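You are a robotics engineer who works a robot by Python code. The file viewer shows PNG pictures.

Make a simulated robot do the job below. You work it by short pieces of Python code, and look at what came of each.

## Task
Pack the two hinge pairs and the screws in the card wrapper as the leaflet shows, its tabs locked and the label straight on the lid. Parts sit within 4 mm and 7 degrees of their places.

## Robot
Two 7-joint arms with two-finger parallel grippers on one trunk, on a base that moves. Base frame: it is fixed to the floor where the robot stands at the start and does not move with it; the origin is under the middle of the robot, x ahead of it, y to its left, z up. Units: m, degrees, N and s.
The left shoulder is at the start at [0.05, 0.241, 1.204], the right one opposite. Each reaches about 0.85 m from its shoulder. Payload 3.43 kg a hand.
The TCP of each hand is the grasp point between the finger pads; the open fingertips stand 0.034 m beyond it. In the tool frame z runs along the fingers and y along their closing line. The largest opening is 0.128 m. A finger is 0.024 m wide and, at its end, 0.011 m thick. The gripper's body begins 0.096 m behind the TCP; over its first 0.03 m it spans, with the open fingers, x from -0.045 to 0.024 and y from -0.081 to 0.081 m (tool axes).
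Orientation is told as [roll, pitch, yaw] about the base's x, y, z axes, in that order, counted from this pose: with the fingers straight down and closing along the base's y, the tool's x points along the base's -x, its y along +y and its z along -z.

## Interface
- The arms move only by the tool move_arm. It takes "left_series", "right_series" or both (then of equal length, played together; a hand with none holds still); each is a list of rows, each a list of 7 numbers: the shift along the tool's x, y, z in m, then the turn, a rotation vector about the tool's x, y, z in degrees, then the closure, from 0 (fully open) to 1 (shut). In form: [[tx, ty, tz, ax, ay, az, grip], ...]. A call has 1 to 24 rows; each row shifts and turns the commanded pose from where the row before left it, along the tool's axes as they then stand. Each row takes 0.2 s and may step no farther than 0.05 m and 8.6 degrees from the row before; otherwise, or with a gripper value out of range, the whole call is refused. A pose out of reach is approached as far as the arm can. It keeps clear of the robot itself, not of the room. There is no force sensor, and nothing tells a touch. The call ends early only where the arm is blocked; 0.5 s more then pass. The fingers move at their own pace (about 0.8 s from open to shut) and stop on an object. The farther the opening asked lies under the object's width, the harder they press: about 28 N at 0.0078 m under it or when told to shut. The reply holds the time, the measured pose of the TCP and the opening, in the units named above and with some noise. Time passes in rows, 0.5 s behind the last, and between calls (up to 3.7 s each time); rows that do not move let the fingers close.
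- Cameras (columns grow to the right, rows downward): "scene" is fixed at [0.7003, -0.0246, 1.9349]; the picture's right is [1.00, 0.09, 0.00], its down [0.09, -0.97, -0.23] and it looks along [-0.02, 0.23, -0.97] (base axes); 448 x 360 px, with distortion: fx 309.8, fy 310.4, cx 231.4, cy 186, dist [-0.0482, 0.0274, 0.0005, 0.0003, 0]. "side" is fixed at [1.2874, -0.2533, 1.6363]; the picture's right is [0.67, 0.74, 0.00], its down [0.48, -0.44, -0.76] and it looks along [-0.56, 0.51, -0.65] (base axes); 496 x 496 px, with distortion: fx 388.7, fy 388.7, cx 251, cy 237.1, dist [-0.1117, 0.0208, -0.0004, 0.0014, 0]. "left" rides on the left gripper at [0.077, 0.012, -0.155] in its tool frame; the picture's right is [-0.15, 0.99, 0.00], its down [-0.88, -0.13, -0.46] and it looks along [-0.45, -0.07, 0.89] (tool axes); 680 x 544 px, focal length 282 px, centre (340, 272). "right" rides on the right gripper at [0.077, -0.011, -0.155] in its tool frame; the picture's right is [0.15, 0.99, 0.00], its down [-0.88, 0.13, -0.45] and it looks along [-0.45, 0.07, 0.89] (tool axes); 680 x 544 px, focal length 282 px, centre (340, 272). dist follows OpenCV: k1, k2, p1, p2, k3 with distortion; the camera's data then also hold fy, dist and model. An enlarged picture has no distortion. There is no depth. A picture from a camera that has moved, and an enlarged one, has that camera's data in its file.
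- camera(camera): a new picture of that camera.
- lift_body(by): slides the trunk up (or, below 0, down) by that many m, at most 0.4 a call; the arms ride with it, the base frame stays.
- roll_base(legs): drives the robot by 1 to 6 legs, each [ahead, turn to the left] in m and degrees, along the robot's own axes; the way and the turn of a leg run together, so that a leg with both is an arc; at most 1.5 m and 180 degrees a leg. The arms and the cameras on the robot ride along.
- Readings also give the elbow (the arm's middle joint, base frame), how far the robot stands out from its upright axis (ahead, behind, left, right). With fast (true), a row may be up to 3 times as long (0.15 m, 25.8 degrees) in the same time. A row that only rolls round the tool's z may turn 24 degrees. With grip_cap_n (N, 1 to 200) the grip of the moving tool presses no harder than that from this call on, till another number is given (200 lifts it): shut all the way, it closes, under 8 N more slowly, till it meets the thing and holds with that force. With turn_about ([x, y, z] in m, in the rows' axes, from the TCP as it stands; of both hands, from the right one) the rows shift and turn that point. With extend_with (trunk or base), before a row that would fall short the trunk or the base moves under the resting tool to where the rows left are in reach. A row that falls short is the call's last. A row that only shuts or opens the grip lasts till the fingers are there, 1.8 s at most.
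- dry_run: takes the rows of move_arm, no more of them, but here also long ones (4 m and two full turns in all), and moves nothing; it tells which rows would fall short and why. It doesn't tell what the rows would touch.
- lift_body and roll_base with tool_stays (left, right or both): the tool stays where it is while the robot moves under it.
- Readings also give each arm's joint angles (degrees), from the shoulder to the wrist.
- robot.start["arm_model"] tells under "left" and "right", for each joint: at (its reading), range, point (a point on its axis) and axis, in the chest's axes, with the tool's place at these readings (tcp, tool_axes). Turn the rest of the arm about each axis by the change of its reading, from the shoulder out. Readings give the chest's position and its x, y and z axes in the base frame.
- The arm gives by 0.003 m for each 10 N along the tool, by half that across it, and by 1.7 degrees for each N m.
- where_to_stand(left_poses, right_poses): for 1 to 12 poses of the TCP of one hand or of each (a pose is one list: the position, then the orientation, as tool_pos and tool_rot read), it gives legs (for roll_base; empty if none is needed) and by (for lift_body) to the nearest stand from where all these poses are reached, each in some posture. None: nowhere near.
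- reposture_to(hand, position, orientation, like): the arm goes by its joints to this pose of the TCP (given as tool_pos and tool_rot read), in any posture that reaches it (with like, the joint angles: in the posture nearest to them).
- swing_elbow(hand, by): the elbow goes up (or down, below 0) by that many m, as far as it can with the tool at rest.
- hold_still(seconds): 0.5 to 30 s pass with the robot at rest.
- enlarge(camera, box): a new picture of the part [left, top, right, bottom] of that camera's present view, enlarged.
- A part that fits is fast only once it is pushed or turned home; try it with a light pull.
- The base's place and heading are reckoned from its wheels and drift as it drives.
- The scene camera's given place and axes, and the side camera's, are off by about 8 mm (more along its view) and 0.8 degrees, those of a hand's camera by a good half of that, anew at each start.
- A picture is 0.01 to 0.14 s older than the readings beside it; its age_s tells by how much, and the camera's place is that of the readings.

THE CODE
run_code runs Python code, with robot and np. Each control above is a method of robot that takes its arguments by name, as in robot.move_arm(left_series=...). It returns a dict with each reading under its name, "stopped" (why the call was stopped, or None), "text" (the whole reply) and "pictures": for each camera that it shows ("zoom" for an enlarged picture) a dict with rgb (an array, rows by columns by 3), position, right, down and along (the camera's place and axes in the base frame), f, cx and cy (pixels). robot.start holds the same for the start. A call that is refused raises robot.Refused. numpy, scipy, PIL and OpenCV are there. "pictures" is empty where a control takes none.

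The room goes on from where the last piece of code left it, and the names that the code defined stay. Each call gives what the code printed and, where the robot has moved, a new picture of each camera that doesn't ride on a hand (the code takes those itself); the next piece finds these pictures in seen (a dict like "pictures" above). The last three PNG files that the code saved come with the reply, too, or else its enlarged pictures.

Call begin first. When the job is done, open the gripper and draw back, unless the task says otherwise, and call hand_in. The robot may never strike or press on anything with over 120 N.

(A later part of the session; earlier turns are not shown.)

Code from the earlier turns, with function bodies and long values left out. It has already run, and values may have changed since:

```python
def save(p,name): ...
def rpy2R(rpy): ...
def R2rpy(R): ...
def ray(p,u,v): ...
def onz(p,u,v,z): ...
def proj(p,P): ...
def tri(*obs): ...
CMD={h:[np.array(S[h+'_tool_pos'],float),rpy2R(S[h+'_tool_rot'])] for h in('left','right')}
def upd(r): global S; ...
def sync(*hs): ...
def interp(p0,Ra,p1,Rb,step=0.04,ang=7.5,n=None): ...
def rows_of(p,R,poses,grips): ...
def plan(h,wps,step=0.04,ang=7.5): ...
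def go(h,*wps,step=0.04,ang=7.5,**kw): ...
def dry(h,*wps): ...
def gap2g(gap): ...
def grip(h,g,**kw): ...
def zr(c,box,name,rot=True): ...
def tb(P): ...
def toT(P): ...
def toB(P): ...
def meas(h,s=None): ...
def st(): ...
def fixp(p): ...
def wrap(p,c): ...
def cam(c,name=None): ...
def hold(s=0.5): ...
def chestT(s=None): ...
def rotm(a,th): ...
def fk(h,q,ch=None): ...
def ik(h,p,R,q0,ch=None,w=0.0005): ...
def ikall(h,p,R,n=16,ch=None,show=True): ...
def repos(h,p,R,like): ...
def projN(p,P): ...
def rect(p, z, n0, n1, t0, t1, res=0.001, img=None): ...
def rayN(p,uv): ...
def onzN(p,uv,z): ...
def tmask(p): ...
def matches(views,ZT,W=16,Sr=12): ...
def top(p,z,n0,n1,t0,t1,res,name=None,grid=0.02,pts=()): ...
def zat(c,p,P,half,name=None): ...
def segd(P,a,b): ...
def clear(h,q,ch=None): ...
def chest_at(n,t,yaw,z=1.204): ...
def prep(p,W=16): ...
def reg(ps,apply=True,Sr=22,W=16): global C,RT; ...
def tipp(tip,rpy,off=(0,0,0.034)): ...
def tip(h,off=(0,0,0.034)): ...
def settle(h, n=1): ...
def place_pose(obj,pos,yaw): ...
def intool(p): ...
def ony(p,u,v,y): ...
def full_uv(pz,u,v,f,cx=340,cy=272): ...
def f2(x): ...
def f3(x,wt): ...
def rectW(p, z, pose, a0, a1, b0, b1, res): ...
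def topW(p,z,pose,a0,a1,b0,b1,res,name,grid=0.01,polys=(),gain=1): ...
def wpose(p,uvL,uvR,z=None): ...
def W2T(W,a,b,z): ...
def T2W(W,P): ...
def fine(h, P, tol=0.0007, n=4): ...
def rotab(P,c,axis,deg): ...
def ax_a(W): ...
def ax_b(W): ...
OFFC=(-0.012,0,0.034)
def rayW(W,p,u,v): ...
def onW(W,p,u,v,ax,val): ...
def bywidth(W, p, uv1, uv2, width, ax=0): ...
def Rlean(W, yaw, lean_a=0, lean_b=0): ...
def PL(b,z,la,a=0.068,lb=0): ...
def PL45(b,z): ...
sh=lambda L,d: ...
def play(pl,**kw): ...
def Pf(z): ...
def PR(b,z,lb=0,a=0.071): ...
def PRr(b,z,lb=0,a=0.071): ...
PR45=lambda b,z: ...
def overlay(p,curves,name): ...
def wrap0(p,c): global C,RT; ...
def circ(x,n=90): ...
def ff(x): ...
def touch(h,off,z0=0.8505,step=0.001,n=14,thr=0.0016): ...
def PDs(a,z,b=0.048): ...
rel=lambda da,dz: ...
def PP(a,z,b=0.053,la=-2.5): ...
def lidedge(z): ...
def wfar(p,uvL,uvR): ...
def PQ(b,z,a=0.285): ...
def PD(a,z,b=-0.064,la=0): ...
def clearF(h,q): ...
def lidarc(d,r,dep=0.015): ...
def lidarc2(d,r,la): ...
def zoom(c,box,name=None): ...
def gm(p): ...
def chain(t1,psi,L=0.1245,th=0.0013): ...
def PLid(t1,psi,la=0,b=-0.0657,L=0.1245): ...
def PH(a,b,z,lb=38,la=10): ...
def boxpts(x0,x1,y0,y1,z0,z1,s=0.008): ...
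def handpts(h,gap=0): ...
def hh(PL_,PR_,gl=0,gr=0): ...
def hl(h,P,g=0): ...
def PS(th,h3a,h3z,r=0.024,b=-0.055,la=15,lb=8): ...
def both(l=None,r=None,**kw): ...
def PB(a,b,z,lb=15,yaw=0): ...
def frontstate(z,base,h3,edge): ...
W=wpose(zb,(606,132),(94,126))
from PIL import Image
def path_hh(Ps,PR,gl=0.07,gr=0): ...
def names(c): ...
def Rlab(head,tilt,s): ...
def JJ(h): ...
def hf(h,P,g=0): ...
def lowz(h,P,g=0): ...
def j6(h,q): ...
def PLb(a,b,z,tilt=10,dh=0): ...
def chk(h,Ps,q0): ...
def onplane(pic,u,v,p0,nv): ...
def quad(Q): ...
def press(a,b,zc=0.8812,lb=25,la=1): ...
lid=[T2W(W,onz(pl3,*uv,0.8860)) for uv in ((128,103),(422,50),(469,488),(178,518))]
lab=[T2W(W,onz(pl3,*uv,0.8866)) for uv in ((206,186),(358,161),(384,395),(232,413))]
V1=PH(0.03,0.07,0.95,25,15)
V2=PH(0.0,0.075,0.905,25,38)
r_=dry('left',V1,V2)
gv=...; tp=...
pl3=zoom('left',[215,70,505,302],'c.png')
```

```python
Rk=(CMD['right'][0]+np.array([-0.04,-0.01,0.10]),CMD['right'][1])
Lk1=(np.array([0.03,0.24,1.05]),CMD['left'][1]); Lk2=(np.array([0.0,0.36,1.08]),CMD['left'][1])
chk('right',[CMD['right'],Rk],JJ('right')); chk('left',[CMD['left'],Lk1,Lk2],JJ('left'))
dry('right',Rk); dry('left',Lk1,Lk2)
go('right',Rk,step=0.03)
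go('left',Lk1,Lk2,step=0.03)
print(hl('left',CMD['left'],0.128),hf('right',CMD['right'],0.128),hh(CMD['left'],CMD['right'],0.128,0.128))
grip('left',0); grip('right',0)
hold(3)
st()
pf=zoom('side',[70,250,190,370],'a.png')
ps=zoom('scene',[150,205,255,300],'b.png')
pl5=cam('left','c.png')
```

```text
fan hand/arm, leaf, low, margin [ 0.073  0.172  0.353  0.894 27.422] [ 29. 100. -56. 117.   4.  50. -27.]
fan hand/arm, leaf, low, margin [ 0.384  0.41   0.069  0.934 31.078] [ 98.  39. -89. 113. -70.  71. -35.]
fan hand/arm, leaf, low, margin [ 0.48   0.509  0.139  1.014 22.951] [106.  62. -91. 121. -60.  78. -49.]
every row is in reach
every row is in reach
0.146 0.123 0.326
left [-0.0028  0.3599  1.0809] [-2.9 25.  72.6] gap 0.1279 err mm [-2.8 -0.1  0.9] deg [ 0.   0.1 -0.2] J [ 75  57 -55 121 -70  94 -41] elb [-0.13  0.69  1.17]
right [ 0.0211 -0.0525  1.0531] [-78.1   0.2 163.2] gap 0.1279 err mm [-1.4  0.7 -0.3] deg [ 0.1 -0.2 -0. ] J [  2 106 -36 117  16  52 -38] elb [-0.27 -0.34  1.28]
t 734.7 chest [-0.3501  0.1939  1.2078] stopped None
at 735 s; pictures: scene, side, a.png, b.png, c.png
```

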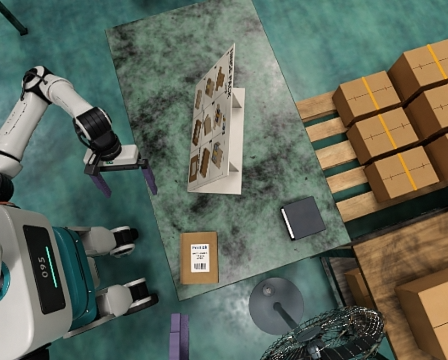

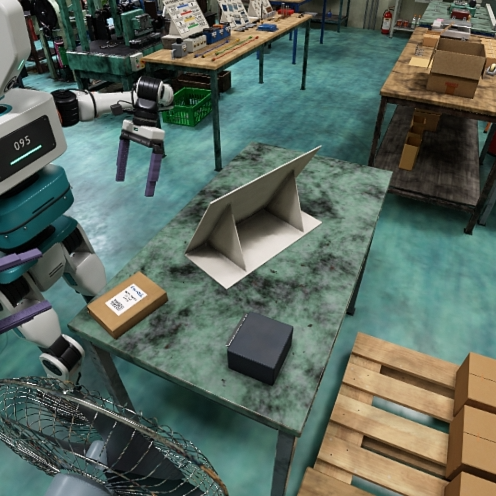

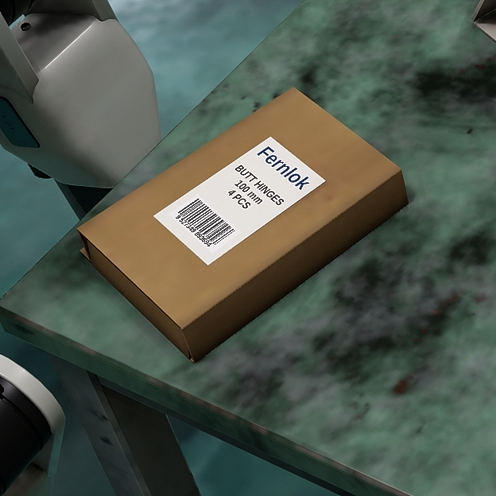

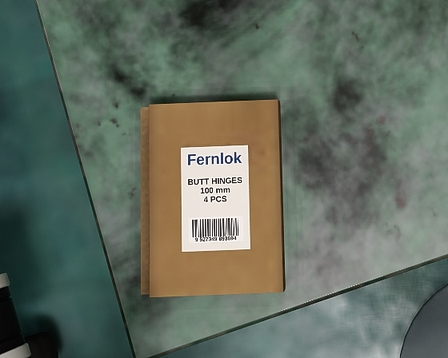

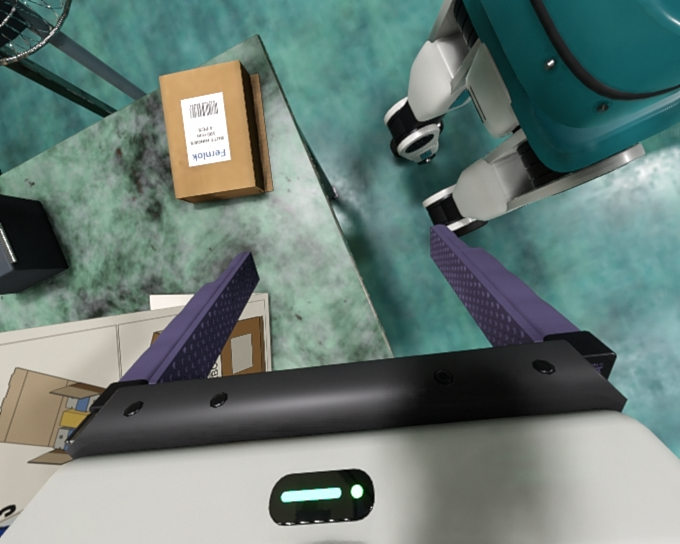

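```python
pq=zoom('left',[160,130,290,234])
Image.fromarray((255*(pq['rgb']/255.)**0.6).astype(np.uint8)).save('a.png')
now_=robot.camera(camera='scene')['pictures']['scene']['rgb']
Image.fromarray(np.hstack([robot.start['pictures']['scene']['rgb'],now_])).save('b.png')
```

```text
at 735 s; pictures: a.png, b.png
```

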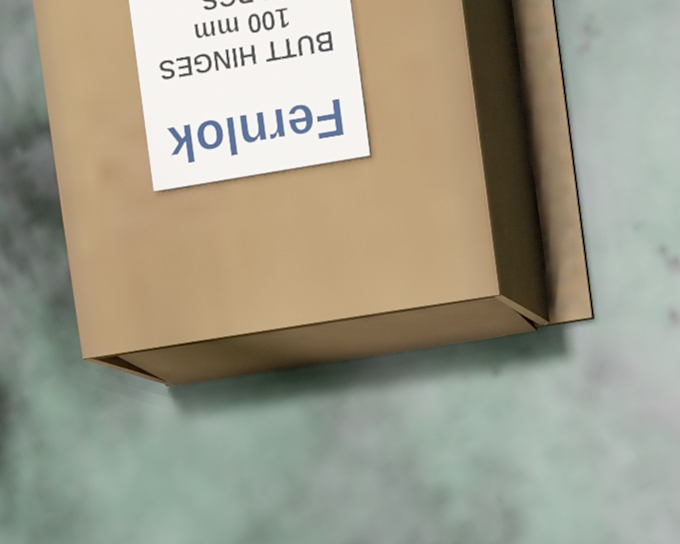

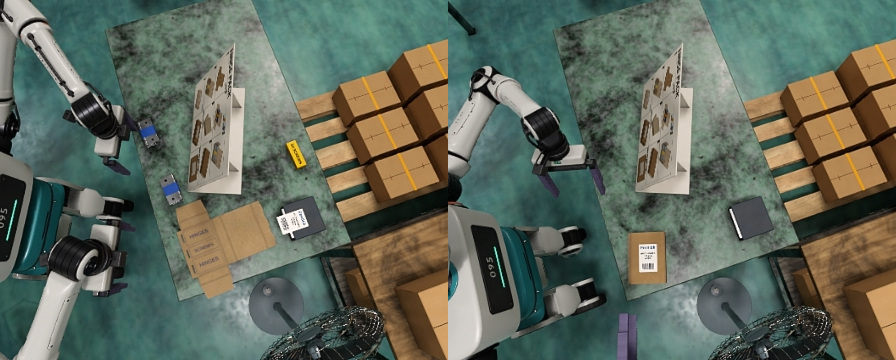

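Request:
hand_in()

```text
Handed in.
```

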